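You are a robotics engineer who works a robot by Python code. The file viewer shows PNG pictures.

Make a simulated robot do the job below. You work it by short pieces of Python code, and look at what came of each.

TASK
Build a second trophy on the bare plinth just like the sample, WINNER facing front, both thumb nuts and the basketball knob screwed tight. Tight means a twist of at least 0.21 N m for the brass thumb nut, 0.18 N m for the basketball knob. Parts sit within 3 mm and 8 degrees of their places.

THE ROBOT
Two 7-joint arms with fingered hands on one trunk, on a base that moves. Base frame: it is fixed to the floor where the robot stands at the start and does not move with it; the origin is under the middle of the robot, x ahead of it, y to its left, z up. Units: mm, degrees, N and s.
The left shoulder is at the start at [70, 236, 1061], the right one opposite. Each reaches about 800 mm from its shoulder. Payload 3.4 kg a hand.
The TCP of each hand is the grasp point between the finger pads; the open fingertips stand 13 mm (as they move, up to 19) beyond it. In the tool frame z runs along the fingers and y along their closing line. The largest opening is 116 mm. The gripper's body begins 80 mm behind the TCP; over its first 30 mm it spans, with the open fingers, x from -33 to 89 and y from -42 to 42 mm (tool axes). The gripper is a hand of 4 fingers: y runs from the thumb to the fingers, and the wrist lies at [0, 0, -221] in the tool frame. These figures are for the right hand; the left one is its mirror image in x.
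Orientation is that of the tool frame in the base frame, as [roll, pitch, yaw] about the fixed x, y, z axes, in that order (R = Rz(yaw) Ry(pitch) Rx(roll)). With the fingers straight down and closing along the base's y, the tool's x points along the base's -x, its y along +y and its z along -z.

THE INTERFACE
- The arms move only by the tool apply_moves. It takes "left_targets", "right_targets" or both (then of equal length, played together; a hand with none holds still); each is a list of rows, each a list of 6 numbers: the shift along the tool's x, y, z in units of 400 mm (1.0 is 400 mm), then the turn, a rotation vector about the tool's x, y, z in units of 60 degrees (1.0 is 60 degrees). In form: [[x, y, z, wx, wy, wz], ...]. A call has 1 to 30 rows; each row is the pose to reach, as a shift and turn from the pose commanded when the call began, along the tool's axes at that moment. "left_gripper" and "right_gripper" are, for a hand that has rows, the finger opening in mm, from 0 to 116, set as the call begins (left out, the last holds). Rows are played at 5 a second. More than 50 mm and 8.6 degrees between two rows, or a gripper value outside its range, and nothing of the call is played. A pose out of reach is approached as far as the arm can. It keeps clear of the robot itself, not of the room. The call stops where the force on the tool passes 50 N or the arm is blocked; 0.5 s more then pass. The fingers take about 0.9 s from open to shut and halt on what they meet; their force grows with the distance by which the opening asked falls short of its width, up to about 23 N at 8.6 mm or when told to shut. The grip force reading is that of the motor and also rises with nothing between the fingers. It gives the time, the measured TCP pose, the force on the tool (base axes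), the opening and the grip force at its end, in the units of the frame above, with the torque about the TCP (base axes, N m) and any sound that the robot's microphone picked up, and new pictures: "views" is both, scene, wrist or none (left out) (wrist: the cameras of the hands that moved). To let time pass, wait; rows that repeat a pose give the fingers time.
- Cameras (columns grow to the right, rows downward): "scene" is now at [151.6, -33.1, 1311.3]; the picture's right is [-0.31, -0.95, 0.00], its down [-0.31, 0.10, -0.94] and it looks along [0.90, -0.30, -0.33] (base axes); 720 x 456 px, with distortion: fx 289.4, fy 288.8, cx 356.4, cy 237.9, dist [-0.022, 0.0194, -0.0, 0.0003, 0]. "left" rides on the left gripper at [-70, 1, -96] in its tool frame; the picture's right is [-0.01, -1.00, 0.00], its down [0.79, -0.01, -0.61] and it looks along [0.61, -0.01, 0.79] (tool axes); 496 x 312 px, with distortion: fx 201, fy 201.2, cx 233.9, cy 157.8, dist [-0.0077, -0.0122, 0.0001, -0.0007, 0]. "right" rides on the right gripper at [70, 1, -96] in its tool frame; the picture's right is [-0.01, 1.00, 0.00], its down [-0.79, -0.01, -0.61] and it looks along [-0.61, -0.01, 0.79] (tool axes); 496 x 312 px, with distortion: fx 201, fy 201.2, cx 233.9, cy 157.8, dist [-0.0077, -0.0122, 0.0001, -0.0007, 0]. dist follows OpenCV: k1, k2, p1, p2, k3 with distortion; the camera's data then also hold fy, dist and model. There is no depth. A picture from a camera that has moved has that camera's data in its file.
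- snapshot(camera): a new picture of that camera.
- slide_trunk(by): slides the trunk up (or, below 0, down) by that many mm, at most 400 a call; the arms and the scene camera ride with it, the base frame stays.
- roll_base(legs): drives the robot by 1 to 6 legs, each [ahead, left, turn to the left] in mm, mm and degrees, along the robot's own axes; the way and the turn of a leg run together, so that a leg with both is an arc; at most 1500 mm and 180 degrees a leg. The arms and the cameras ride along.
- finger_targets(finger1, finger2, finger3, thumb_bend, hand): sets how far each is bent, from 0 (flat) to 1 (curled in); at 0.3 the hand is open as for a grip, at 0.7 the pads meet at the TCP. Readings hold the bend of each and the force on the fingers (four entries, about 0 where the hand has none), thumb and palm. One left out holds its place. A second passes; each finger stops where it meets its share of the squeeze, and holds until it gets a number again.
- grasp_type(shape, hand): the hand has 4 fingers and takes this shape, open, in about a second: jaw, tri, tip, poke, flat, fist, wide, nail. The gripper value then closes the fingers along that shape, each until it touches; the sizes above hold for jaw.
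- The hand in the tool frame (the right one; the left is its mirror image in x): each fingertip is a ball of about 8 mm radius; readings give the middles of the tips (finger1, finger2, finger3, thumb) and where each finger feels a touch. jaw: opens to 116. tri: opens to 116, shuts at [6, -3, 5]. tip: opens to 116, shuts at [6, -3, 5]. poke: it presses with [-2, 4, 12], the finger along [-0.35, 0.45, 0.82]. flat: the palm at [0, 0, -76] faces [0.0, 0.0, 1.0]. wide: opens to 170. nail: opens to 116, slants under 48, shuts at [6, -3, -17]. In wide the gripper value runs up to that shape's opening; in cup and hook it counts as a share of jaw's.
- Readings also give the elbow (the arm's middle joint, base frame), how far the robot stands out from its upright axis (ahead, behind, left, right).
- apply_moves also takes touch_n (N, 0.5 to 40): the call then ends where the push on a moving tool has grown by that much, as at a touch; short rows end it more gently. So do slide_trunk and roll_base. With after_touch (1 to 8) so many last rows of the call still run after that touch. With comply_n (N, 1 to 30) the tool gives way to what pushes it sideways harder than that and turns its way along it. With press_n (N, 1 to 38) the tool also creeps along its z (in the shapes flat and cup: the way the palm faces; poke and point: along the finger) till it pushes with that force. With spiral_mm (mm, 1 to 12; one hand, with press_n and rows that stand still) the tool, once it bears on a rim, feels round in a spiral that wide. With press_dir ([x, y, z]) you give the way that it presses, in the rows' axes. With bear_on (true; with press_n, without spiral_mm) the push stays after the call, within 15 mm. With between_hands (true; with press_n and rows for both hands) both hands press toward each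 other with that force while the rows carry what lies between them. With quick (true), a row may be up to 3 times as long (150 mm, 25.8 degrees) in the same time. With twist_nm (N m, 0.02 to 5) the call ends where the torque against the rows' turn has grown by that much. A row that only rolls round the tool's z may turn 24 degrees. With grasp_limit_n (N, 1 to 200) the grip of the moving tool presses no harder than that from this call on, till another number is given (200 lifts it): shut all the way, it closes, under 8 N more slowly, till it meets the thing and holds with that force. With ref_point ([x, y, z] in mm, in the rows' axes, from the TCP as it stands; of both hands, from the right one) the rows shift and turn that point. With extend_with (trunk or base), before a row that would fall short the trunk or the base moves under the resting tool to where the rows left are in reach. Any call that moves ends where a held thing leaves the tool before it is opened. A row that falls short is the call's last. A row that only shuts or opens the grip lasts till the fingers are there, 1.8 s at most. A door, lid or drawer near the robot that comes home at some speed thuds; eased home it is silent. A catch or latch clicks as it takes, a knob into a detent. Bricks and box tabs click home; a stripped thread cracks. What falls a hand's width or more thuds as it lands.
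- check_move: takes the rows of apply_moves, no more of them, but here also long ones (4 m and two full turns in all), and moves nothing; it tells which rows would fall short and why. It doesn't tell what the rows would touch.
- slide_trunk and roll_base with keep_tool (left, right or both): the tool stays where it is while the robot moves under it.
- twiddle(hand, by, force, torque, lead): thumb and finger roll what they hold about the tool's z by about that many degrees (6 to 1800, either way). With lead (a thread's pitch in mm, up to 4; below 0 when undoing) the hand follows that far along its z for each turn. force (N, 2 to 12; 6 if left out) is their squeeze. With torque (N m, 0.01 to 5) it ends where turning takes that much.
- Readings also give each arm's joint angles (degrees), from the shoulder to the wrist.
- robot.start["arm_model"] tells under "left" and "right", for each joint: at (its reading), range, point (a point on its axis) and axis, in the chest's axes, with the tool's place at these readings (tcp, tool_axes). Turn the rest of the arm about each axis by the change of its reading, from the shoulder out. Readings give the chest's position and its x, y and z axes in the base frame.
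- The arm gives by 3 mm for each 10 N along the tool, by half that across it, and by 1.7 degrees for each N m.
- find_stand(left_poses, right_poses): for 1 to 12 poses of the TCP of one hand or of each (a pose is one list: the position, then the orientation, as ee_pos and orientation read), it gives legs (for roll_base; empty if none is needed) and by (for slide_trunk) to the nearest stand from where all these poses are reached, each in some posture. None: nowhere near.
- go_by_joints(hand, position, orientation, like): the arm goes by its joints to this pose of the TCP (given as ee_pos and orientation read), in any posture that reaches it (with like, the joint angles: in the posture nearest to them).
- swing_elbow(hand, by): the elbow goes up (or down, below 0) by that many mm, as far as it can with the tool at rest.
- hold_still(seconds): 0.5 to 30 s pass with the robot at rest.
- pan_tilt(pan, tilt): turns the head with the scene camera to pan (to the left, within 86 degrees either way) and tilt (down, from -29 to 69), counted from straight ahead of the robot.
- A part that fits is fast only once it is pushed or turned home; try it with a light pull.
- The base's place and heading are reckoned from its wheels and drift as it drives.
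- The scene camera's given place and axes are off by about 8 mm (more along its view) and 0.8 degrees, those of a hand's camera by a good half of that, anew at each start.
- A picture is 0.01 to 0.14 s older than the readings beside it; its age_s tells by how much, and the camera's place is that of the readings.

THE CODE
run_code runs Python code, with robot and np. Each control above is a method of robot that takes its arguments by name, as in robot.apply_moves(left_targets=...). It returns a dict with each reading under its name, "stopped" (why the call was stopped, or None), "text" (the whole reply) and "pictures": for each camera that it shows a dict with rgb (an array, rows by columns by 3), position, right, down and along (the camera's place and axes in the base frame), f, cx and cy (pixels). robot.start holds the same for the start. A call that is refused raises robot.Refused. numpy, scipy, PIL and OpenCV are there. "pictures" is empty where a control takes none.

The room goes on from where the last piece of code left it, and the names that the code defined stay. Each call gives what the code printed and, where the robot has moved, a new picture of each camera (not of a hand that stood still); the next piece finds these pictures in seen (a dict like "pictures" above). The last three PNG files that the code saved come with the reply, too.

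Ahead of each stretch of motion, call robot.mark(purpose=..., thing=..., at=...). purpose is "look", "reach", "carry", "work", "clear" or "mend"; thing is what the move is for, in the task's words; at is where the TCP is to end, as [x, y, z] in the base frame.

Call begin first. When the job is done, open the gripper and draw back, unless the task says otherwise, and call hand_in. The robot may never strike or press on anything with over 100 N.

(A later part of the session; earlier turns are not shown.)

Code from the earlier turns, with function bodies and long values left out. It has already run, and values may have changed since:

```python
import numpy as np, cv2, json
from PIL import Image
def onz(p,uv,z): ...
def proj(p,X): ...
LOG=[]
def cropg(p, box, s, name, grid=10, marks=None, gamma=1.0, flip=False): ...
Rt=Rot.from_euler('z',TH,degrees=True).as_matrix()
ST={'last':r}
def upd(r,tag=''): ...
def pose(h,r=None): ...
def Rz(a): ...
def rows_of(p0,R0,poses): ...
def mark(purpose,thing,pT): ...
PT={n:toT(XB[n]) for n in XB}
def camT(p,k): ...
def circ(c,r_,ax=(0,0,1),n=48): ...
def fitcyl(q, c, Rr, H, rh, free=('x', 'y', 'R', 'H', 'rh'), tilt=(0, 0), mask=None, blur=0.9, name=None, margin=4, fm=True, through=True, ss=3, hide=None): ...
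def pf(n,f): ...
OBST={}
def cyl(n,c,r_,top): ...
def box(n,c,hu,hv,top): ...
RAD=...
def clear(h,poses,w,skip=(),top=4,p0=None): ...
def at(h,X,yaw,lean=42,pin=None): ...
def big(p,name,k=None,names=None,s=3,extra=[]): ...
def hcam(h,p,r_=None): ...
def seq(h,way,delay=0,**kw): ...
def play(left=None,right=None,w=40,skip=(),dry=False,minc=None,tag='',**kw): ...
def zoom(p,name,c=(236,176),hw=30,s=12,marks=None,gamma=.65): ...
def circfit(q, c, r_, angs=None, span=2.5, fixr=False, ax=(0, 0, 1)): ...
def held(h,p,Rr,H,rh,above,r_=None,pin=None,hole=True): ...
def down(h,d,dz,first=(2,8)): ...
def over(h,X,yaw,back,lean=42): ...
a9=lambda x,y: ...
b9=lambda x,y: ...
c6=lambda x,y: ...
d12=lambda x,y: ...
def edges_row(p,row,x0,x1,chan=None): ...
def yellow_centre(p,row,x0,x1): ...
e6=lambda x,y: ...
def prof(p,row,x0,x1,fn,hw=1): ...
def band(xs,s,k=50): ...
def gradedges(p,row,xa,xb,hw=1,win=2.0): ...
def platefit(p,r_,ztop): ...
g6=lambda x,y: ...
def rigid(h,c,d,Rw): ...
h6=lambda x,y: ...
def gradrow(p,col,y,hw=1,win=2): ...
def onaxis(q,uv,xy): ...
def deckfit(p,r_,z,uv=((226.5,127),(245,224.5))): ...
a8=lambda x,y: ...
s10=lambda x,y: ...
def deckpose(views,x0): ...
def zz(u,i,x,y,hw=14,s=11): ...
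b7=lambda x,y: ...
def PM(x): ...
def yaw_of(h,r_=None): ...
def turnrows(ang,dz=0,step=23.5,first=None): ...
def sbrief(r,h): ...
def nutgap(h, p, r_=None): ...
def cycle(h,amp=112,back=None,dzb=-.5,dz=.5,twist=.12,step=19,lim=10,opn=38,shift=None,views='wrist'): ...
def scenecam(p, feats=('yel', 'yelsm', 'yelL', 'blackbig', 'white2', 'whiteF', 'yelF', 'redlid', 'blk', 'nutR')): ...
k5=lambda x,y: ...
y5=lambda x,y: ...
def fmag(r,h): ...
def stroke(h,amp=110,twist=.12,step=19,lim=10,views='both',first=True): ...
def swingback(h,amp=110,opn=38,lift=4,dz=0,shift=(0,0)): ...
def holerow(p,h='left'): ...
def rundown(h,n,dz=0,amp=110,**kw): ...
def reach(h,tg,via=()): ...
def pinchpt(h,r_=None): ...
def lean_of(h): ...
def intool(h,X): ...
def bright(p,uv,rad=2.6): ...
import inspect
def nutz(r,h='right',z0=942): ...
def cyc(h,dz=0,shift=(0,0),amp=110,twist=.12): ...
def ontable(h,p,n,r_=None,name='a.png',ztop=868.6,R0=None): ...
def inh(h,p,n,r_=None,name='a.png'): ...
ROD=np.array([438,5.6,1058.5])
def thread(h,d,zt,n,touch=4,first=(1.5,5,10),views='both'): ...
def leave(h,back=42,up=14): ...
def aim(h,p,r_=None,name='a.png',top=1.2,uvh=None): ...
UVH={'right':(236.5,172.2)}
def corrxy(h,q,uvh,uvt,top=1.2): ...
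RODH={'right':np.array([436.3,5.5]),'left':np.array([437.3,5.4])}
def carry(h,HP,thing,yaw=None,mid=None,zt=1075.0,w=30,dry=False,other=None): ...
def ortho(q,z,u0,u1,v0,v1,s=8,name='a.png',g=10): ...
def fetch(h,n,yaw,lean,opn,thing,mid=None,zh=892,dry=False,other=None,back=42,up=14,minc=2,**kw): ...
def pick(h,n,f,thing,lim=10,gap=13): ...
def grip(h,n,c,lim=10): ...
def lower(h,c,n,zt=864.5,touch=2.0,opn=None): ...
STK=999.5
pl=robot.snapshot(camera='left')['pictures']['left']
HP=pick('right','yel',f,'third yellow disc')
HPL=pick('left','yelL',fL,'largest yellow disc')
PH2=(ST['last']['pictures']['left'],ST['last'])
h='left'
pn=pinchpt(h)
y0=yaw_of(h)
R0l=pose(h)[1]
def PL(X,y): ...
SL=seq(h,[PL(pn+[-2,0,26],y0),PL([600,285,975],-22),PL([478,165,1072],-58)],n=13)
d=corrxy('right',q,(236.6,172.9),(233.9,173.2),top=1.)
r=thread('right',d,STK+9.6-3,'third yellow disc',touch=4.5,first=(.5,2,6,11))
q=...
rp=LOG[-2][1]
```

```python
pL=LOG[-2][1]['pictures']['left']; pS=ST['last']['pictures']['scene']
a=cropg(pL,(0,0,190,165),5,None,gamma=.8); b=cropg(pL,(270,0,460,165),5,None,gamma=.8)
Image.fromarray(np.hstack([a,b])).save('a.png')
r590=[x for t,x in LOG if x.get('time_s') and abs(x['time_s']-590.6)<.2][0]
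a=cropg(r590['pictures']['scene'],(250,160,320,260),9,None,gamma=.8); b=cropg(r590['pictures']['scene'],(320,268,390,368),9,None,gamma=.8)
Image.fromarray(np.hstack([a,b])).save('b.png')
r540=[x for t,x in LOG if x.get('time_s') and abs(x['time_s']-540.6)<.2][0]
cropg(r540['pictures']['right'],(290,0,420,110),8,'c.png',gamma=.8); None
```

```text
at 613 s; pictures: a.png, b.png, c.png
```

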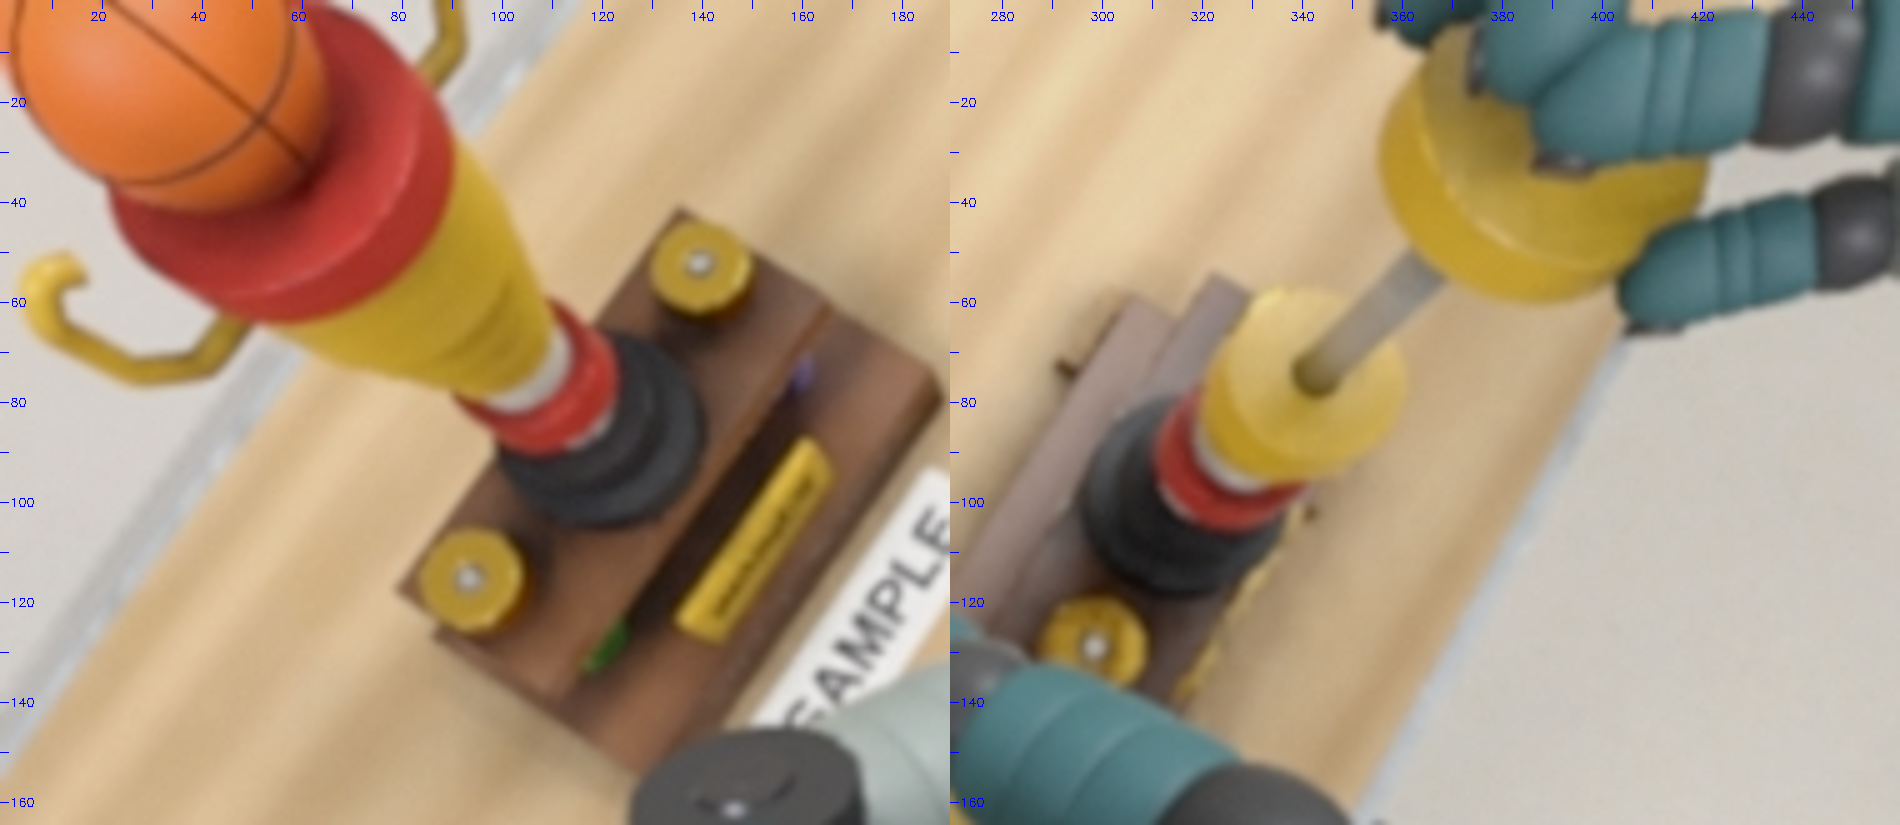

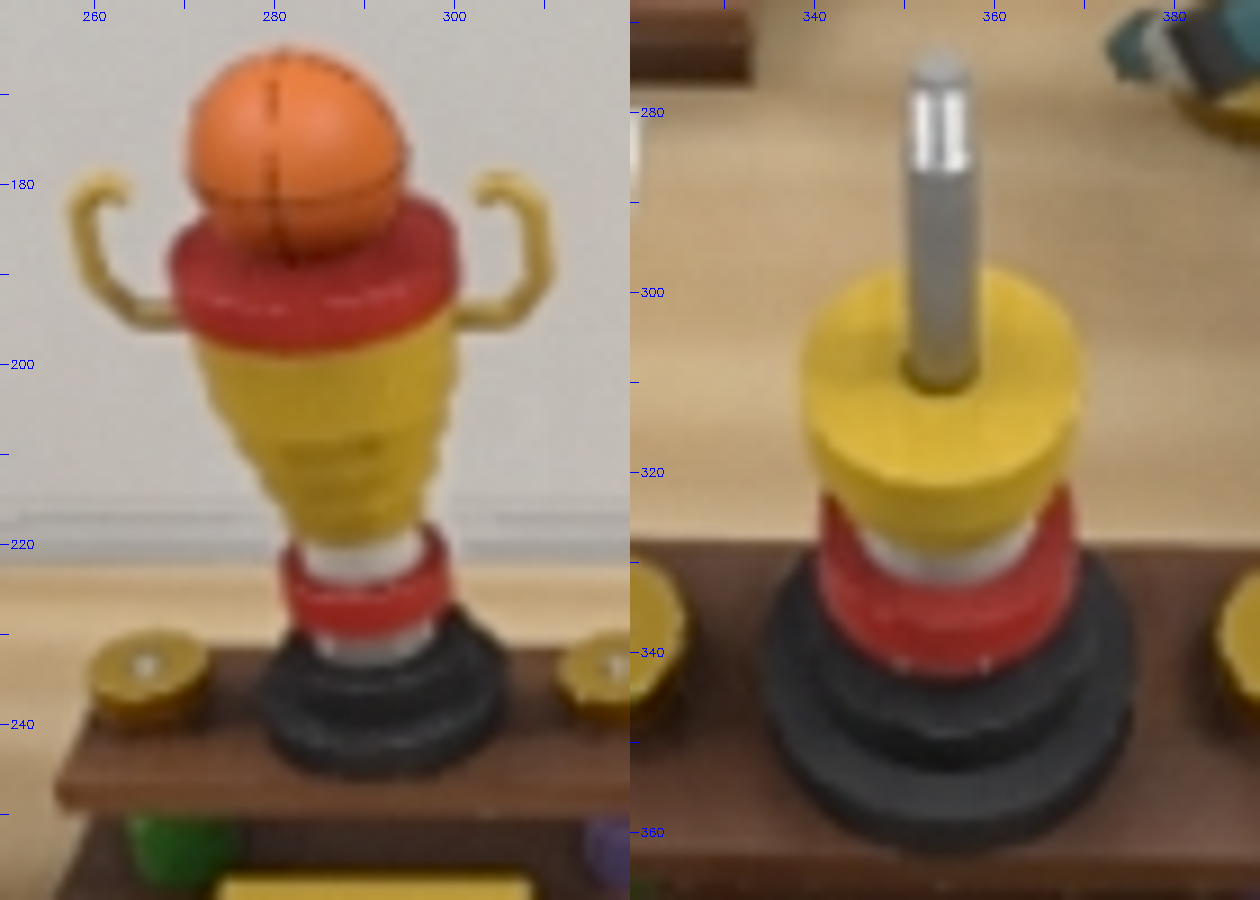

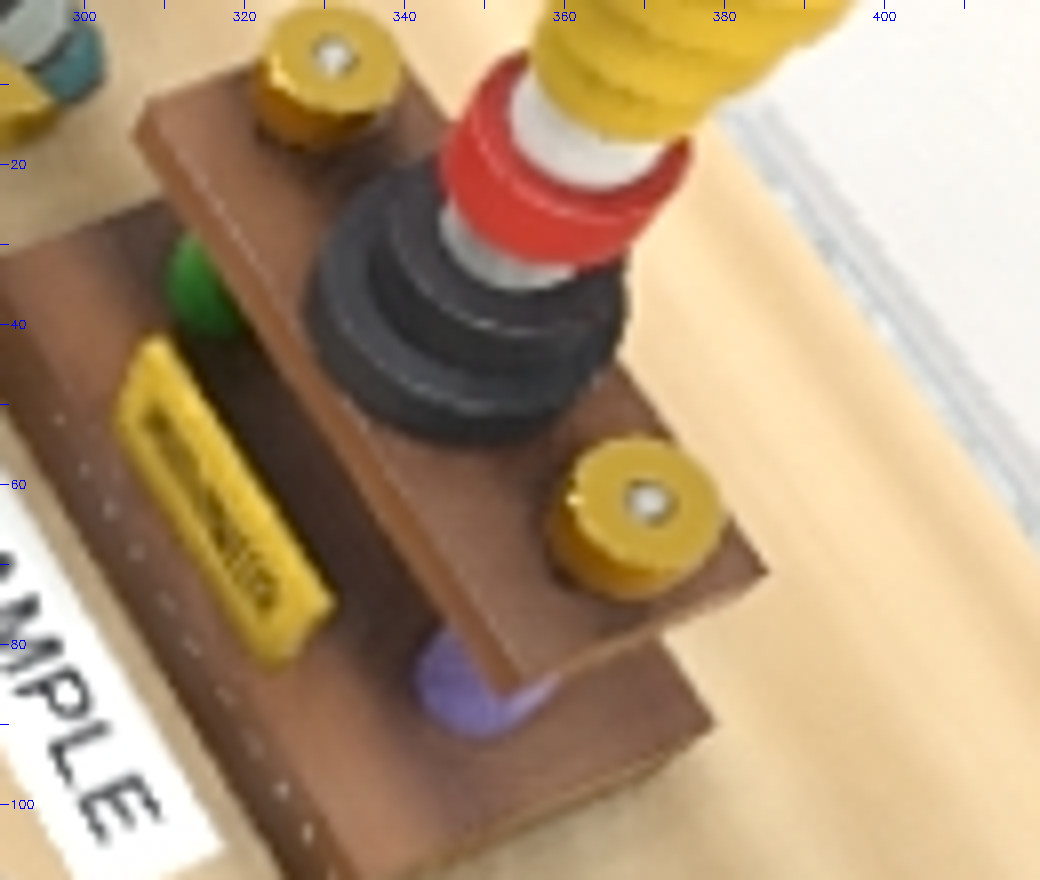

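```python
def byt(t): return [x for tg,x in LOG if x.get('time_s') and abs(x['time_s']-t)<.25][-1]
def heldR(h,r_,R0,angs=None):
    p=r_['pictures'][h]; q=hcam(h,p,r_); pn=pinchpt(h,r_); y=yaw_of(h,r_)
    angs=np.radians(y+180+np.arange(-62,63,4)) if angs is None else angs
    b,rb,eb=circfit(q,pn+[0,0,1],5.7,span=2.2); 
    c,rr,e=circfit(q,pn+[0,0,1],R0,angs=angs,span=3); c,rr,e=circfit(q,c,rr,angs=angs,span=1.5)
    D=q['position'][2]-c[2]
    return 't %.1f R %.2f e %.2f rel %s hole %s r %.2f -> top above pinch %.1f tips %s'%(r_['time_s'],rr,e,np.round((Rz(-y)@(c-pn))[:2],1),np.round((Rz(-y)@(b-pn))[:2],1),rb,1+D*(1-R0/rr),[t[1] for t in r_[h+'_fingertips'][1:3]])
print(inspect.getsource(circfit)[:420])
for tg,x in LOG:
    if x.get('time_s',0)>448 and 'pictures' in x:
        for h in('left','right'):
            if h in x['pictures'] and min(x[h+'_finger forces'][1:3])>5:
                sp=x[h+'_fingertips'][1][1]-x[h+'_fingertips'][2][1]; t=x['time_s']
                R0={'left':29 if t<500 else 26.75,'right':22 if t<486 else 13 if t<505 else 18.9 if t<530 else 13 if t<548 else 15.8 if t<570 else 19.8 if t<589 else 23.3}[h]
                try: print(h[0],R0,heldR(h,x,R0),'sp-2R %.1f'%(sp-2*R0))
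                except Exception as e: print(h,t,e)
```

```text
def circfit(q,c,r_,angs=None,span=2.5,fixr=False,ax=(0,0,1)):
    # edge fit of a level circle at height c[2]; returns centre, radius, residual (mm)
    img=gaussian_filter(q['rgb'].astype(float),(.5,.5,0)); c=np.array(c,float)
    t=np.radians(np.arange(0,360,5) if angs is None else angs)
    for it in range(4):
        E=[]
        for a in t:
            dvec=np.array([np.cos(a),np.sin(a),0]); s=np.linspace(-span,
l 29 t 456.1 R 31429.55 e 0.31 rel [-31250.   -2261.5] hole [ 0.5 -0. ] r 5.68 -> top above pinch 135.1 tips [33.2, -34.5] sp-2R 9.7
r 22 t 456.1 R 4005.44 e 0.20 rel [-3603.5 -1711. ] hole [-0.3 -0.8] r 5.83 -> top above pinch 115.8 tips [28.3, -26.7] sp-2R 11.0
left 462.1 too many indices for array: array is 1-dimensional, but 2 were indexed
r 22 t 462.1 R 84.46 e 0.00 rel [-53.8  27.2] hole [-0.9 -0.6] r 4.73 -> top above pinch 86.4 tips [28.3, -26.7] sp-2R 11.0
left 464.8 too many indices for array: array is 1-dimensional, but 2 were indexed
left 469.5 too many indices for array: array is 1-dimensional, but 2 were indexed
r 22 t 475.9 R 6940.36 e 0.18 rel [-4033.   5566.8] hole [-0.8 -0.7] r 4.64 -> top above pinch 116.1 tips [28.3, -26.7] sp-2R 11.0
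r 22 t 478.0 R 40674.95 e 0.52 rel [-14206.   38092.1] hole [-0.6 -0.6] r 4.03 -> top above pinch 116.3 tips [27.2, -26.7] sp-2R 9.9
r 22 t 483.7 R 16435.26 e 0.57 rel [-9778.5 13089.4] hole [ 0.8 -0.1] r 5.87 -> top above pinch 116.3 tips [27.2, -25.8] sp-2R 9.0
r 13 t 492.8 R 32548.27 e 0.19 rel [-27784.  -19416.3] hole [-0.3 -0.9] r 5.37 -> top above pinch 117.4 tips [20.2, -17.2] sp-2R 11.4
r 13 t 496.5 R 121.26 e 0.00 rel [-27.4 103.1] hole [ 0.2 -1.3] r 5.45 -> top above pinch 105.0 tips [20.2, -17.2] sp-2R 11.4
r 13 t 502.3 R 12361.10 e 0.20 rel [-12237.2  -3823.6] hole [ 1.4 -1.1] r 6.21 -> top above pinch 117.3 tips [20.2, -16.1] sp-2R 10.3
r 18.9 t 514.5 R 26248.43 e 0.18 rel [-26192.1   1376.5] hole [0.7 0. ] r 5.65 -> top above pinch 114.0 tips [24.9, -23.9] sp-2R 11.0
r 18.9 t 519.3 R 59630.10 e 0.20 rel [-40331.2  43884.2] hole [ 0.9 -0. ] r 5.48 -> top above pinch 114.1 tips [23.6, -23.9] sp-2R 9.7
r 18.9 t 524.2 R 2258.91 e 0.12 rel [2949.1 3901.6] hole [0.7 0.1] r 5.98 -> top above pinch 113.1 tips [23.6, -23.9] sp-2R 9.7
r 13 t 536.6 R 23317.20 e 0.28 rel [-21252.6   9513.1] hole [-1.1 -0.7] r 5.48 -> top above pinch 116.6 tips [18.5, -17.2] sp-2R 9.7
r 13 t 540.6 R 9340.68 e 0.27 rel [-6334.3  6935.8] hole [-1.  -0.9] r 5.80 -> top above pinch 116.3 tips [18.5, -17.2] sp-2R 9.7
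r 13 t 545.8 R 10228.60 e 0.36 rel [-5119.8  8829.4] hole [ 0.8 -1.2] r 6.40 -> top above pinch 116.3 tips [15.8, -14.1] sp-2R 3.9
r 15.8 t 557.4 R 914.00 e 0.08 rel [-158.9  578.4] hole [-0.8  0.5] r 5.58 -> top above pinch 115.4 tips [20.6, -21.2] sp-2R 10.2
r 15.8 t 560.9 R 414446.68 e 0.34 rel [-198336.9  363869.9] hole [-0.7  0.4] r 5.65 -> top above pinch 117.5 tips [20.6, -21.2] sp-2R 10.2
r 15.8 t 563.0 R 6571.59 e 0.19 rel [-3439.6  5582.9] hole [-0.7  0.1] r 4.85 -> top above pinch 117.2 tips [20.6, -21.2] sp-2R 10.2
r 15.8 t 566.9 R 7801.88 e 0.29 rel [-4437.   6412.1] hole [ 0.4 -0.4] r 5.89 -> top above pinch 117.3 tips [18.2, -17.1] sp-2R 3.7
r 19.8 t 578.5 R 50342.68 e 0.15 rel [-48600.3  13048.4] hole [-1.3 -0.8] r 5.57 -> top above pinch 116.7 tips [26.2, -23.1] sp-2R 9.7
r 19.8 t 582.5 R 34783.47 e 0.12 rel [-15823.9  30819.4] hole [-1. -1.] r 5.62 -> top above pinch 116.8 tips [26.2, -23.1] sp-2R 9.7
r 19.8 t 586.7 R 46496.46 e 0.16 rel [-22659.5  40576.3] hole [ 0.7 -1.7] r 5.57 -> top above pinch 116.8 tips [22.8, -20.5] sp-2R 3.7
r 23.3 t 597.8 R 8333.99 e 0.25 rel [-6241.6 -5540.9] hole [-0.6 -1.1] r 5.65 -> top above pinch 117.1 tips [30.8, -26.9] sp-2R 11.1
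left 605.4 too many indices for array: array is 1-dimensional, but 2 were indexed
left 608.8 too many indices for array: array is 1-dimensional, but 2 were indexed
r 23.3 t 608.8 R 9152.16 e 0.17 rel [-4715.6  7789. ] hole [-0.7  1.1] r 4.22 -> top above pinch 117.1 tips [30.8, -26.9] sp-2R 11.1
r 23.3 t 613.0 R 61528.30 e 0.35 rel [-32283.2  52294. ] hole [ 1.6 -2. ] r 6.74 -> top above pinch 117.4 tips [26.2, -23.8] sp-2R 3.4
at 613 s; pictures: none, as the robot has not moved
```

```python
def heldR(h,r_,R0,angs=None):
    p=r_['pictures'][h]; q=hcam(h,p,r_); pn=pinchpt(h,r_); y=yaw_of(h,r_)
    angs=y+180+np.arange(-66,67,3) if angs is None else angs
    c,rr,e=circfit(q,pn+[0,0,1],R0,angs=angs,span=3,fixr=True); c,rr,e=circfit(q,c,rr,angs=angs,span=1.5)
    D=q['position'][2]-c[2]; rel=(Rz(-y)@(c-pn))[:2]
    return 't %.1f R %.2f e %.2f rel %s back edge %.2f -> top above pinch %.1f'%(r_['time_s'],rr,e,np.round(rel,1),rel[0]-rr,1+D*(1-R0/rr))
for tg,x in LOG:
    if x.get('time_s',0)>448 and 'pictures' in x:
        for h in('left','right'):
            if h in x['pictures'] and min(x[h+'_finger forces'][1:3])>5:
                sp=x[h+'_fingertips'][1][1]-x[h+'_fingertips'][2][1]; t=x['time_s']
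                R0={'left':29 if t<500 else 26.75,'right':22 if t<486 else 13 if t<505 else 18.9 if t<530 else 13 if t<548 else 15.8 if t<570 else 19.8 if t<589 else 23.3}[h]
                try: print(h[0],R0,heldR(h,x,R0),'sp-2R %.1f'%(sp-2*R0),'tipz',[t[2] for t in x[h+'_fingertips'][1:3]])
                except Exception as e: print(h,t,e)
Image.fromarray(np.hstack([zoom(byt(608.8)['pictures']['right'],None,(236,176),62,6),zoom(byt(613)['pictures']['right'],None,(236,176),62,6)])).save('a.png')
```

```text
l 29 t 456.1 R 28.03 e 0.10 rel [-0.5  0.4] back edge -28.49 -> top above pinch -3.7 sp-2R 9.7 tipz [5.0, 5.1]
r 22 t 456.1 R 21.90 e 0.07 rel [-0.3 -0.7] back edge -22.19 -> top above pinch 0.5 sp-2R 11.0 tipz [4.0, 3.7]
l 29 t 462.1 R 28.64 e 0.07 rel [0.5 0.1] back edge -28.18 -> top above pinch -0.7 sp-2R 9.9 tipz [5.0, 5.1]
r 22 t 462.1 R 21.91 e 0.03 rel [ 0.1 -0.7] back edge -21.84 -> top above pinch 0.5 sp-2R 11.0 tipz [4.0, 3.7]
l 29 t 464.8 R 28.60 e 0.07 rel [0.3 0.2] back edge -28.33 -> top above pinch -0.9 sp-2R 9.9 tipz [5.0, 5.1]
l 29 t 469.5 R 29.56 e 0.09 rel [ 1.4 -0.2] back edge -28.20 -> top above pinch 3.6 sp-2R 9.9 tipz [5.0, 5.1]
r 22 t 475.9 R 21.93 e 0.05 rel [ 0.1 -0.8] back edge -21.80 -> top above pinch 0.7 sp-2R 11.0 tipz [4.0, 3.7]
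r 22 t 478.0 R 22.06 e 0.08 rel [ 0.2 -0.5] back edge -21.87 -> top above pinch 1.3 sp-2R 9.9 tipz [3.7, 3.7]
r 22 t 483.7 R 21.77 e 0.09 rel [ 0.2 -0.6] back edge -21.60 -> top above pinch -0.2 sp-2R 9.0 tipz [3.7, 5.0]
r 13 t 492.8 R 13.09 e 0.08 rel [-0.1 -1.3] back edge -13.22 -> top above pinch 1.8 sp-2R 11.4 tipz [3.4, 4.5]
r 13 t 496.5 R 13.05 e 0.10 rel [ 0.1 -0.8] back edge -12.94 -> top above pinch 1.5 sp-2R 11.4 tipz [3.4, 4.5]
r 13 t 502.3 R 12.84 e 0.11 rel [-0.4 -1.3] back edge -13.20 -> top above pinch -0.5 sp-2R 10.3 tipz [3.4, 3.8]
r 18.9 t 514.5 R 18.63 e 0.07 rel [0.4 0.1] back edge -18.22 -> top above pinch -0.6 sp-2R 11.0 tipz [4.1, 4.2]
r 18.9 t 519.3 R 18.58 e 0.06 rel [ 0.7 -0.1] back edge -17.84 -> top above pinch -1.0 sp-2R 9.7 tipz [4.6, 4.2]
r 18.9 t 524.2 R 18.72 e 0.05 rel [0.5 0.2] back edge -18.27 -> top above pinch -0.1 sp-2R 9.7 tipz [4.6, 4.2]
r 13 t 536.6 R 13.05 e 0.08 rel [-1.  -0.9] back edge -14.06 -> top above pinch 1.4 sp-2R 9.7 tipz [5.4, 3.8]
r 13 t 540.6 R 12.04 e 0.14 rel [-2.2 -0.7] back edge -14.20 -> top above pinch -8.2 sp-2R 9.7 tipz [5.4, 3.8]
r 13 t 545.8 R 13.11 e 0.14 rel [-1.1 -1. ] back edge -14.23 -> top above pinch 2.0 sp-2R 3.9 tipz [4.0, 3.5]
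r 15.8 t 557.4 R 15.33 e 0.06 rel [-1.6  0.3] back edge -16.95 -> top above pinch -2.6 sp-2R 10.2 tipz [3.6, 5.2]
r 15.8 t 560.9 R 15.81 e 0.08 rel [-1.   0.8] back edge -16.83 -> top above pinch 1.1 sp-2R 10.2 tipz [3.6, 5.2]
r 15.8 t 563.0 R 16.91 e 0.09 rel [0.2 1.1] back edge -16.75 -> top above pinch 8.6 sp-2R 10.2 tipz [3.6, 5.2]
r 15.8 t 566.9 R 15.77 e 0.08 rel [-1.2 -0.3] back edge -17.00 -> top above pinch 0.8 sp-2R 3.7 tipz [2.9, 4.2]
r 19.8 t 578.5 R 20.05 e 0.06 rel [-1.1 -0.9] back edge -21.13 -> top above pinch 2.5 sp-2R 9.7 tipz [3.8, 4.5]
r 19.8 t 582.5 R 20.35 e 0.13 rel [-0.7 -0.6] back edge -21.10 -> top above pinch 4.1 sp-2R 9.7 tipz [3.8, 4.5]
r 19.8 t 586.7 R 20.43 e 0.10 rel [-0.4 -1.3] back edge -20.79 -> top above pinch 4.6 sp-2R 3.7 tipz [3.9, 3.4]
r 23.3 t 597.8 R 23.14 e 0.08 rel [-0.9 -1.1] back edge -24.04 -> top above pinch 0.2 sp-2R 11.1 tipz [4.4, 4.1]
l 26.75 t 605.4 R 26.74 e 0.05 rel [-0.7  0.9] back edge -27.49 -> top above pinch 1.0 sp-2R 10.6 tipz [4.0, 4.7]
l 26.75 t 608.8 R 26.86 e 0.07 rel [-0.3  0.9] back edge -27.18 -> top above pinch 1.6 sp-2R 10.6 tipz [4.0, 4.7]
r 23.3 t 608.8 R 23.30 e 0.13 rel [-0.6 -0.7] back edge -23.93 -> top above pinch 1.0 sp-2R 11.1 tipz [4.4, 4.1]
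r 23.3 t 613.0 R 25.23 e 0.18 rel [ 0.4 -0.9] back edge -24.81 -> top above pinch 9.9 sp-2R 3.4 tipz [4.5, 3.8]
at 613 s; pictures: a.png
```

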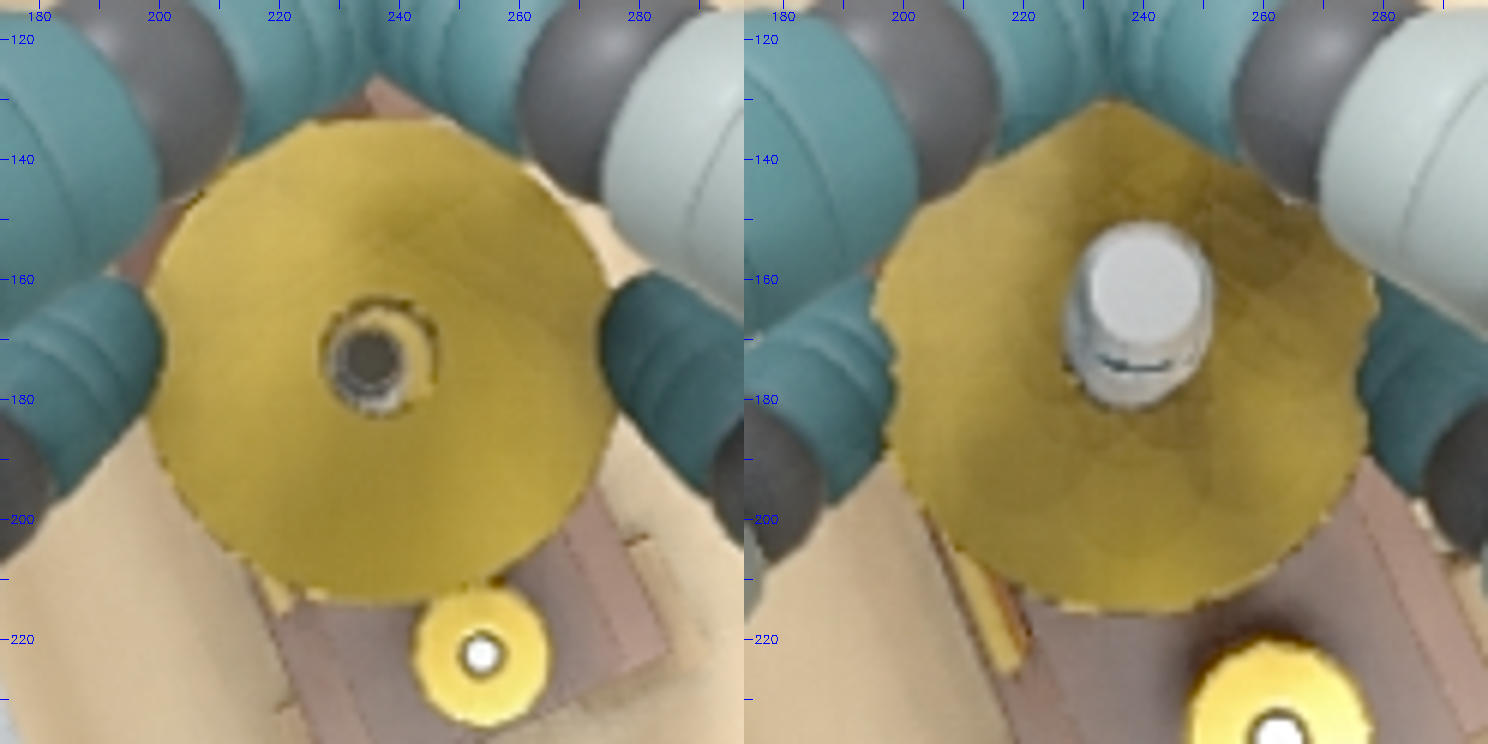

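```python
rl=ST['last']; qs=camT(rl['pictures']['scene'],'S'); qr=hcam('right',rl['pictures']['right'])
print(onz(qs,(238.2,323.3),868.6),onz(qr,(226,29),868.6))
f1=fitcyl(qs,onz(qs,(238.2,323.3),868.6),26.7,10.4,5.6,free=('x','y'),through=False); pf('yelL',f1)
PT['yelL']=f1['c'].copy(); cyl('yelL',PT['yelL'],26.8,868.7)
STK=1010; cyl('stack7',ROD,23.3,STK); box('blockBL',(475,83),17.5,17.5,866.3)
h='left'; c=PT['yelL']
SL=seq(h,[at(h,np.r_[c[:2],925]+[-6,8,0],-46,52),at(h,np.r_[c[:2],892],-45,52)])
h='right'; c=PT['redlid']; print(c)
SR=seq(h,leave(h,46,14)+[at(h,[540,-220,1000],38,49),at(h,[685,-400,925],12,52),at(h,[697,-402,894],10,52)],delay=1)
play(left=SL,right=SR,w={'left':68,'right':74},dry=True,skip=('yelL','redlid'))
print(clear('left',[at('left',np.r_[PT['yelL'][:2],866.5],-45,52)],68,p0=SL[-1],skip=('yelL','table')),reach('left',at('left',np.r_[PT['yelL'][:2],865],-45,52),via=[SL[-1]]))
```

```text
[513.97 213.35 868.6 ] [512.52 210.32 868.6 ]
yelL c [513.2  212.85 868.6 ] R 26.70 H 10.40 rh 5.60 tx 0.00 ty 0.00 b 0.57 rms 5.04
[ 697.5  -401.25  868.84]
left clear [('table', (25.7, 5, [19.0, -42.0, 5.0])), ('holder', (66.7, 5, [19.0, -57.0, -41.0])), ('blockBL', (78.3, 15, [19.0, -42.0, 5.0]))]
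right clear [('stack7', (10.4, 0, [-19.0, 45.0, 5.0])), ('stack6', (15.1, 0, [-19.0, 45.0, 5.0])), ('stack5', (22.5, 0, [-19.0, 45.0, 5.0]))]
16 rows; hands apart 94 ['every row is in reach']
[('holder', (52.5, 0, [19.0, -57.0, -41.0])), ('blockBL', (64.7, 0, [-19.0, -42.0, 5.0])), ('plinth', (71.2, 0, [-19.0, -42.0, 5.0])), ('sample', (78.6, 0, [-19.0, 42.0, 5.0]))] ['every row is in reach']
at 615 s; pictures: scene, left
```

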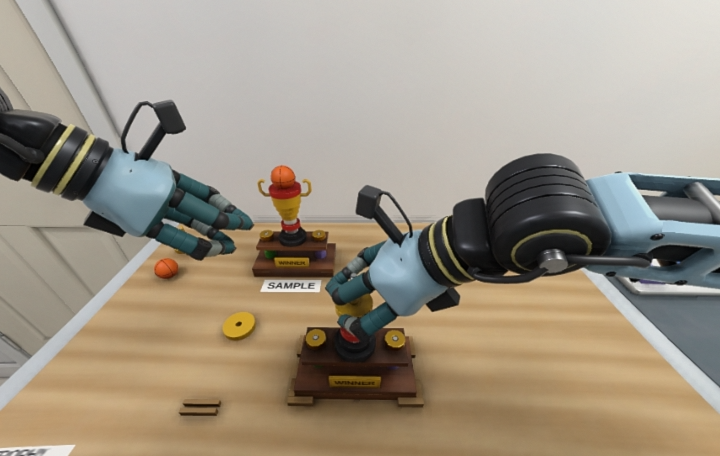

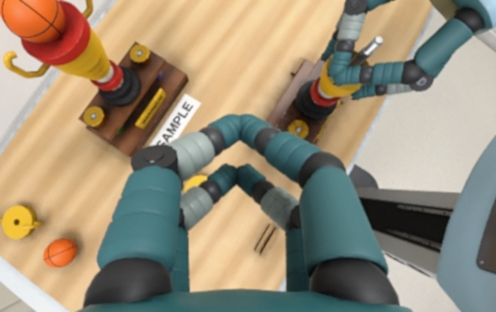

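```python
SL=seq('left',[at('left',np.r_[513,212,925]+[-6,8,0],-46,52),at('left',[513,212,892],-45,52)],delay=1)
mark('mend','largest yellow disc',SL[-1][0])
r=play(left=SL,right=SR,w={'left':68,'right':74},skip=('yelL','redlid'),minc=3,left_gripper=67,right_gripper=74,views='both')
fL=ontable('left',r['pictures']['left'],'yelL',name='a.png'); print(pinchpt('left'))
fR=ontable('right',r['pictures']['right'],'redlid',name='c.png'); print(pinchpt('right'))
cropg(r['pictures']['scene'],(290,240,430,410),4,'b.png'); None
```

```text
left clear [('table', (25.7, 6, [19.0, -42.0, 5.0])), ('holder', (66.6, 15, [19.0, -57.0, -41.0])), ('blockBL', (77.4, 6, [19.0, -42.0, 5.0]))]
right clear [('stack7', (10.4, 0, [-19.0, 45.0, 5.0])), ('stack6', (15.1, 0, [-19.0, 45.0, 5.0])), ('stack5', (22.5, 0, [-19.0, 45.0, 5.0]))]
16 rows; hands apart 89 ['every row is in reach']
t 620.8 stopped: None
  left T [519.4  205.42 908.3 ] z [0.561, -0.556, -0.613] w 66.8 gf 0.1 F [-0.63 -0.03  0.1 ] Tq [ 0.   -0.01  0.  ] ff [0.0, 0.0, 0.1, 0.0, 0.1, 0.0]
   tips [[-19.1, 41.8, 5.2], [18.6, 42.1, 4.9], [19.7, -40.7, 5.5], [-18.0, -41.4, 4.8]] q [112.4, 89.2, -116.9, 131.3, -89.1, 34.3, -95.0]
  right T [ 704.08 -399.46  912.3 ] z [0.777, 0.138, -0.614] w 75.2 gf 0.1 F [ 0.61 -0.2   0.5 ] Tq [-0.06 -0.01  0.01] ff [0.1, 0.0, 0.0, 0.0, 0.0, 0.0]
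   tips [[19.4, 45.8, 5.0], [-19.1, 45.7, 4.3], [-19.0, -44.7, 5.1], [19.3, -45.3, 4.7]] q [98.9, 71.0, -104.1, 87.8, -96.1, 32.8, -78.5]
   ["left joints allow a turn about the tool's z of: [70.0, -260.0]", "right joints allow a turn about the tool's z of: [250.0, -90.0]"]
yelL c [512.98 212.86 868.6 ] R 26.66 H 10.40 rh 5.30 tx 0.00 ty 0.00 b 1.04 rms 9.71
  circfit [513.34 213.1  868.6 ] 26.83 0.07
[514.01 210.91 890.22]
redlid c [ 696.43 -402.14  868.6 ] R 29.44 H 10.40 rh 5.55 tx 0.00 ty 0.00 b 0.66 rms 12.40
  circfit [ 696.55 -401.96  868.6 ] 29.96 0.05
[ 696.48 -400.81  894.24]
at 621 s; pictures: scene, right, left, a.png, c.png, b.png
```

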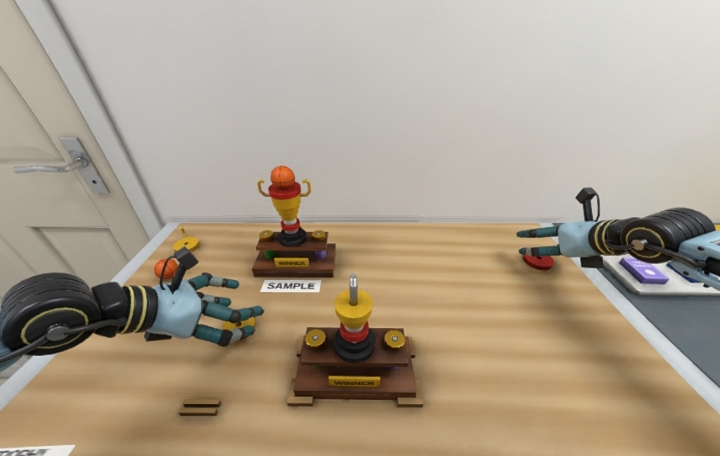

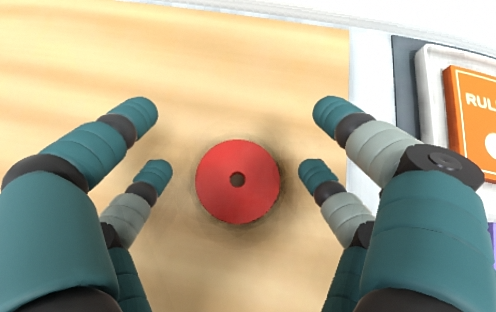

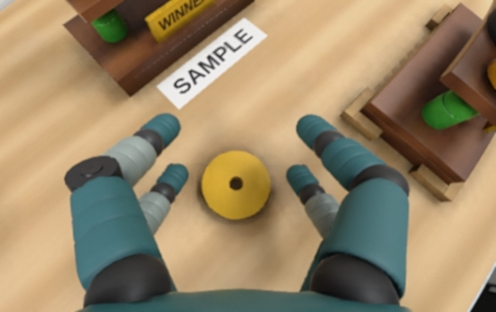

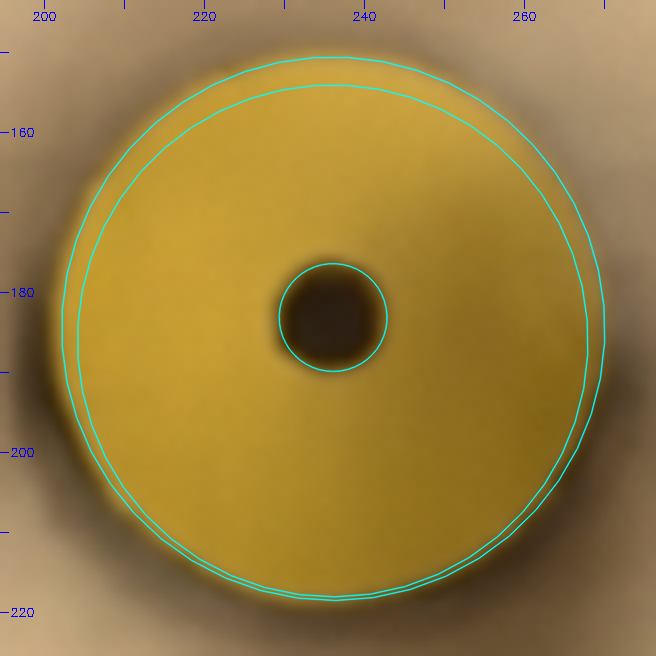

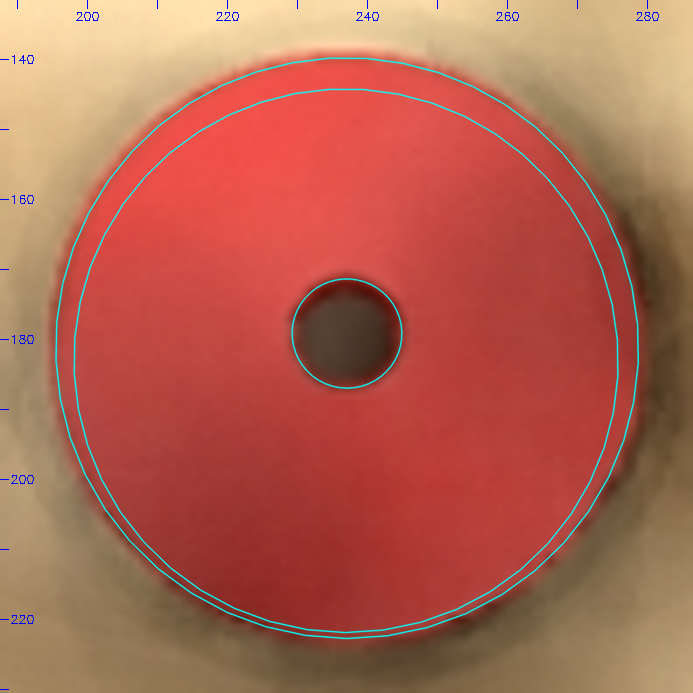

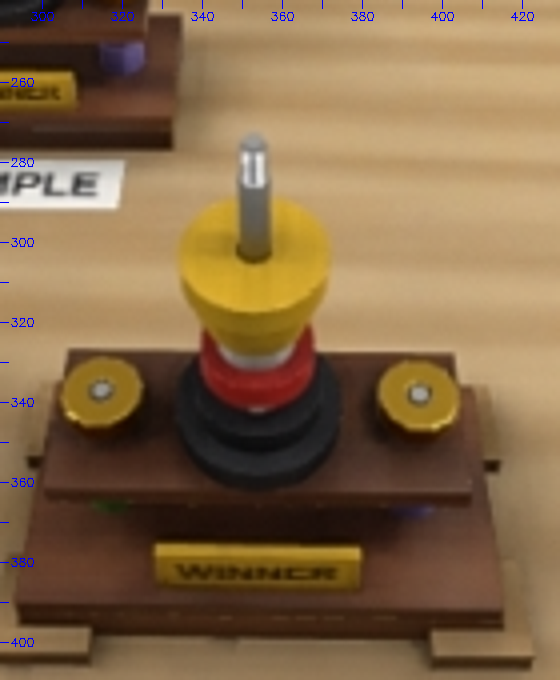

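```python
def grip(h,n,c,lim=10,dz=1.2,opn=0):
    p,R_=pose(h); rows=rows_of(p,R_,[(p-[0,0,dz],R_)]*4)
    r=upd(robot.apply_moves(**{h+'_targets':rows,h+'_gripper':opn},grasp_limit_n=lim,views='wrist'))
    print('pinch',pinchpt(h),'F',np.round(np.array(r[h+'_wrist_force'])@Rt,1),r[h+'_finger forces'],r.get(h+'_touch'),r[h+'_fingertips'])
    q=hcam(h,r['pictures'][h]); pn=pinchpt(h); b,rb,eb=circfit(q,np.r_[c[:2],pn[2]+2.],5.7,span=2.5); b,rb,eb=circfit(q,b,5.7,span=1.)
    UVH[h]=tuple(proj(q,b)[0]); print('hole',b,'r %.2f e %.2f'%(rb,eb),'rel pinch',Rz(-yaw_of(h))@(b-pn),'uv',UVH[h]); print(heldR(h,r,RAD[n]))
    zoom(r['pictures'][h],'a.png',(236,176),55,7,marks=[proj(q,circ(b,RAD[n])),proj(q,circ(b,rb))])
    OBST.pop(n,None); return pose(h)[1].T@(b-pose(h)[0])
RAD['yelL']=26.75
r=lower('left',fL['c'],'largest yellow disc')
q=hcam('left',r['pictures']['left']); c,rr,e=circfit(q,fL['c'],26.75,span=3.5); pn=pinchpt('left'); off=Rz(-yaw_of('left'))@(c-pn); print(off,rr)
if pn[2]<869.6 and np.abs(off[:2]).max()<2.6:
    mark('mend','largest yellow disc',pose('left')[0])
    HPL=grip('left','yelL',c,lim=10,opn=34)
```

```text
t 622.8 pinch [513.57 213.61 867.66] F [-0.2 -0.3  0.2] [0.0, 0.0, 0.2, 0.0, 0.0, 0.0] None stopped in row 5 (left hand): the force 
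[0.72 0.02 0.94] 26.94213323658534
pinch [513.75 213.15 867.62] F [-0.5 -0.4  3.1] [0.1, 8.6, 11.2, 0.0, 0.0, 0.0] [None, [20.4, 26.9, 3.9], [19.6, -30.3, 7.3], None] [[-19.2, 16.1, 1.0], [18.4, 30.8, 3.8], [18.8, -32.8, 4.2], [-18.5, -21.9, 2.3]]
hole [512.96 212.89 869.62] r 5.27 e 0.08 rel pinch [-0.38 -0.74  2.  ] uv (np.float64(238.4140333247466), np.float64(175.84485430518487))
t 624.3 R 27.10 e 0.07 rel [-0.2 -0.7] back edge -27.30 -> top above pinch 2.7
at 624 s; pictures: scene, left, a.png
```

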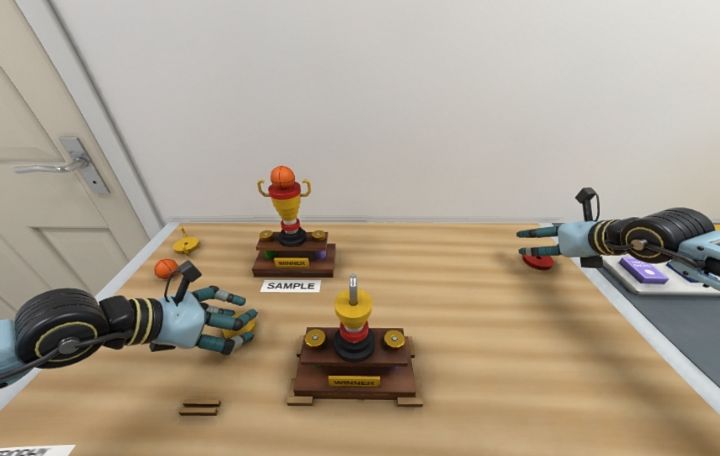

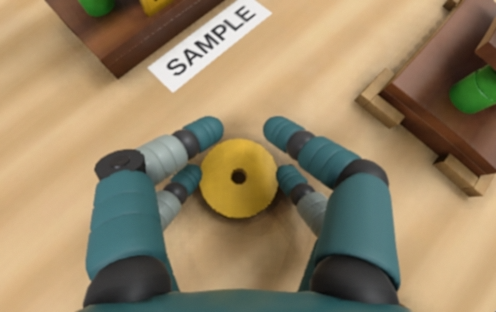

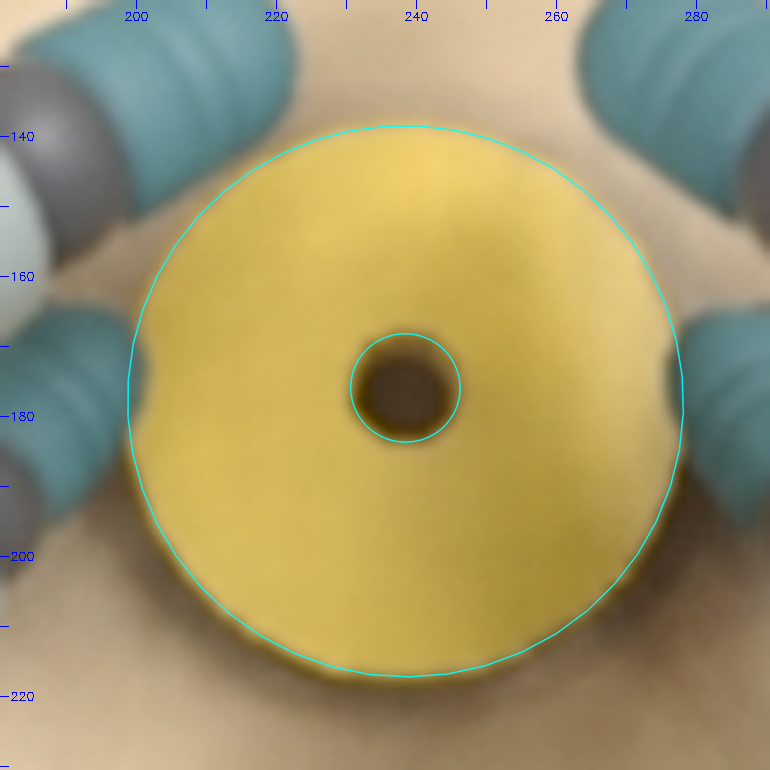

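```python
RODH['left']=np.array([437.3,6.6])
r=carry('left',HPL,'largest yellow disc',yaw=-70,mid=[(485,140,1000,-56)],zt=1076,w=50)
q,Hc=aim('left',r['pictures']['left'],top=2.2); print(heldR('left',r,26.75))
```

```text
left clear [('rod', (23.2, 11, [19.0, -33.0, 5.0])), ('stack7', (56.3, 11, [19.0, -33.0, 5.0])), ('holder', (58.4, 0, [19.0, -54.0, -40.0]))]
12 rows; hands apart 358 ['every row is in reach']
t 627.9 stopped: None
  left T [ 440.45   -0.57 1090.8 ] z [0.273, -0.741, -0.613] w 39.9 gf 10.4 F [ 0.04 -0.09  0.1 ] Tq [-0.03 -0.    0.  ] ff [0.0, 8.2, 8.4, 0.0, 0.1, 0.1]
   tips [[-19.1, 17.0, 1.5], [18.4, 30.8, 3.8], [19.1, -33.1, 5.0], [-18.5, -21.9, 2.3]] q [128.0, 54.7, -97.0, 126.4, -61.1, 44.3, -86.6]
   ["left joints allow a turn about the tool's z of: [90.0, -300.0]"]
hole [ 437.02    6.81 1074.92] pinch [ 437.86    6.67 1072.72] aligned tip would be at [238.03 179.68]
t 627.9 R 26.99 e 0.09 rel [-0.3 -0.4] back edge -27.27 -> top above pinch 2.2
at 628 s; pictures: scene, left, a.png
```

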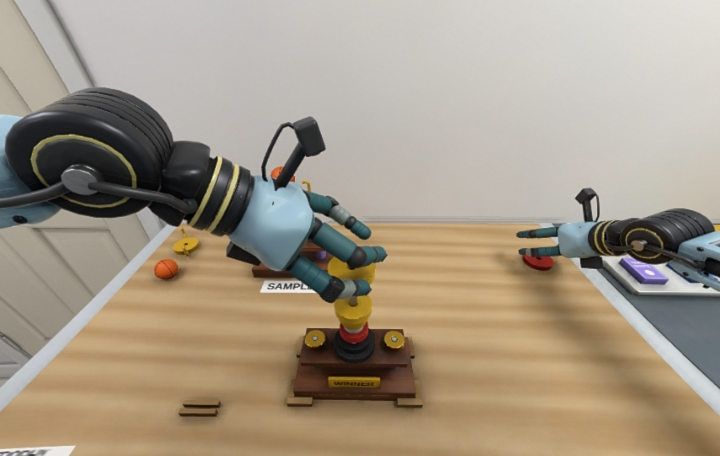

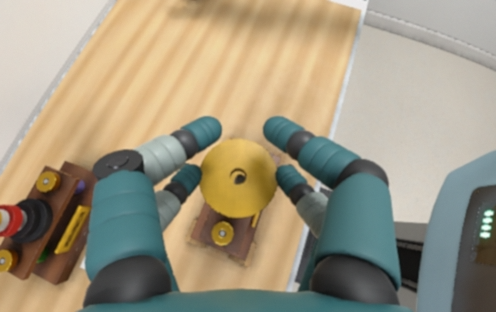

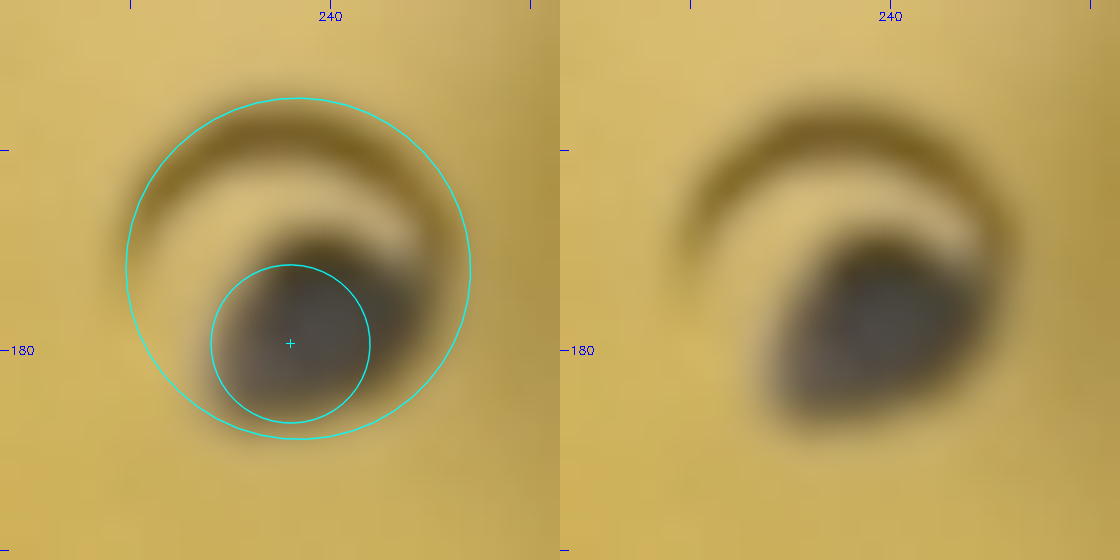

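```python
d=corrxy('left',q,(237.8,175.8),(239.5,178.9),top=2.2)
r=thread('left',d,STK+8.4-3,'largest yellow disc',touch=4.5,first=(.5,2,6,11))
cropg(r['pictures']['scene'],(290,240,430,410),4,'b.png')
if pinchpt('left')[2]>1030: q,Hc=aim('left',r['pictures']['left'],uvh=(237.8,175.8),top=2.2)
```

```text
hole [ 437.42    6.93 1074.92] tip [ 436.19    5.87 1058.  ] d [-1.23 -1.06]
t 631.5 pinch [ 435.52    7.18 1017.52] F [0.5 0.7 0.4] Tq [-0.02 -0.03  0.  ] [0.0, 3.0, 2.8, 0.0, 0.0, 0.1] [None, [19.0, 25.9, 5.3], [19.9, -25.9, 4.9], None] stopped in row 8 (left hand): the force on the tool changed by as much as was asked; the commanded pose now lies on the row's line, as far along as the tool got
at 632 s; pictures: scene, left, b.png
```

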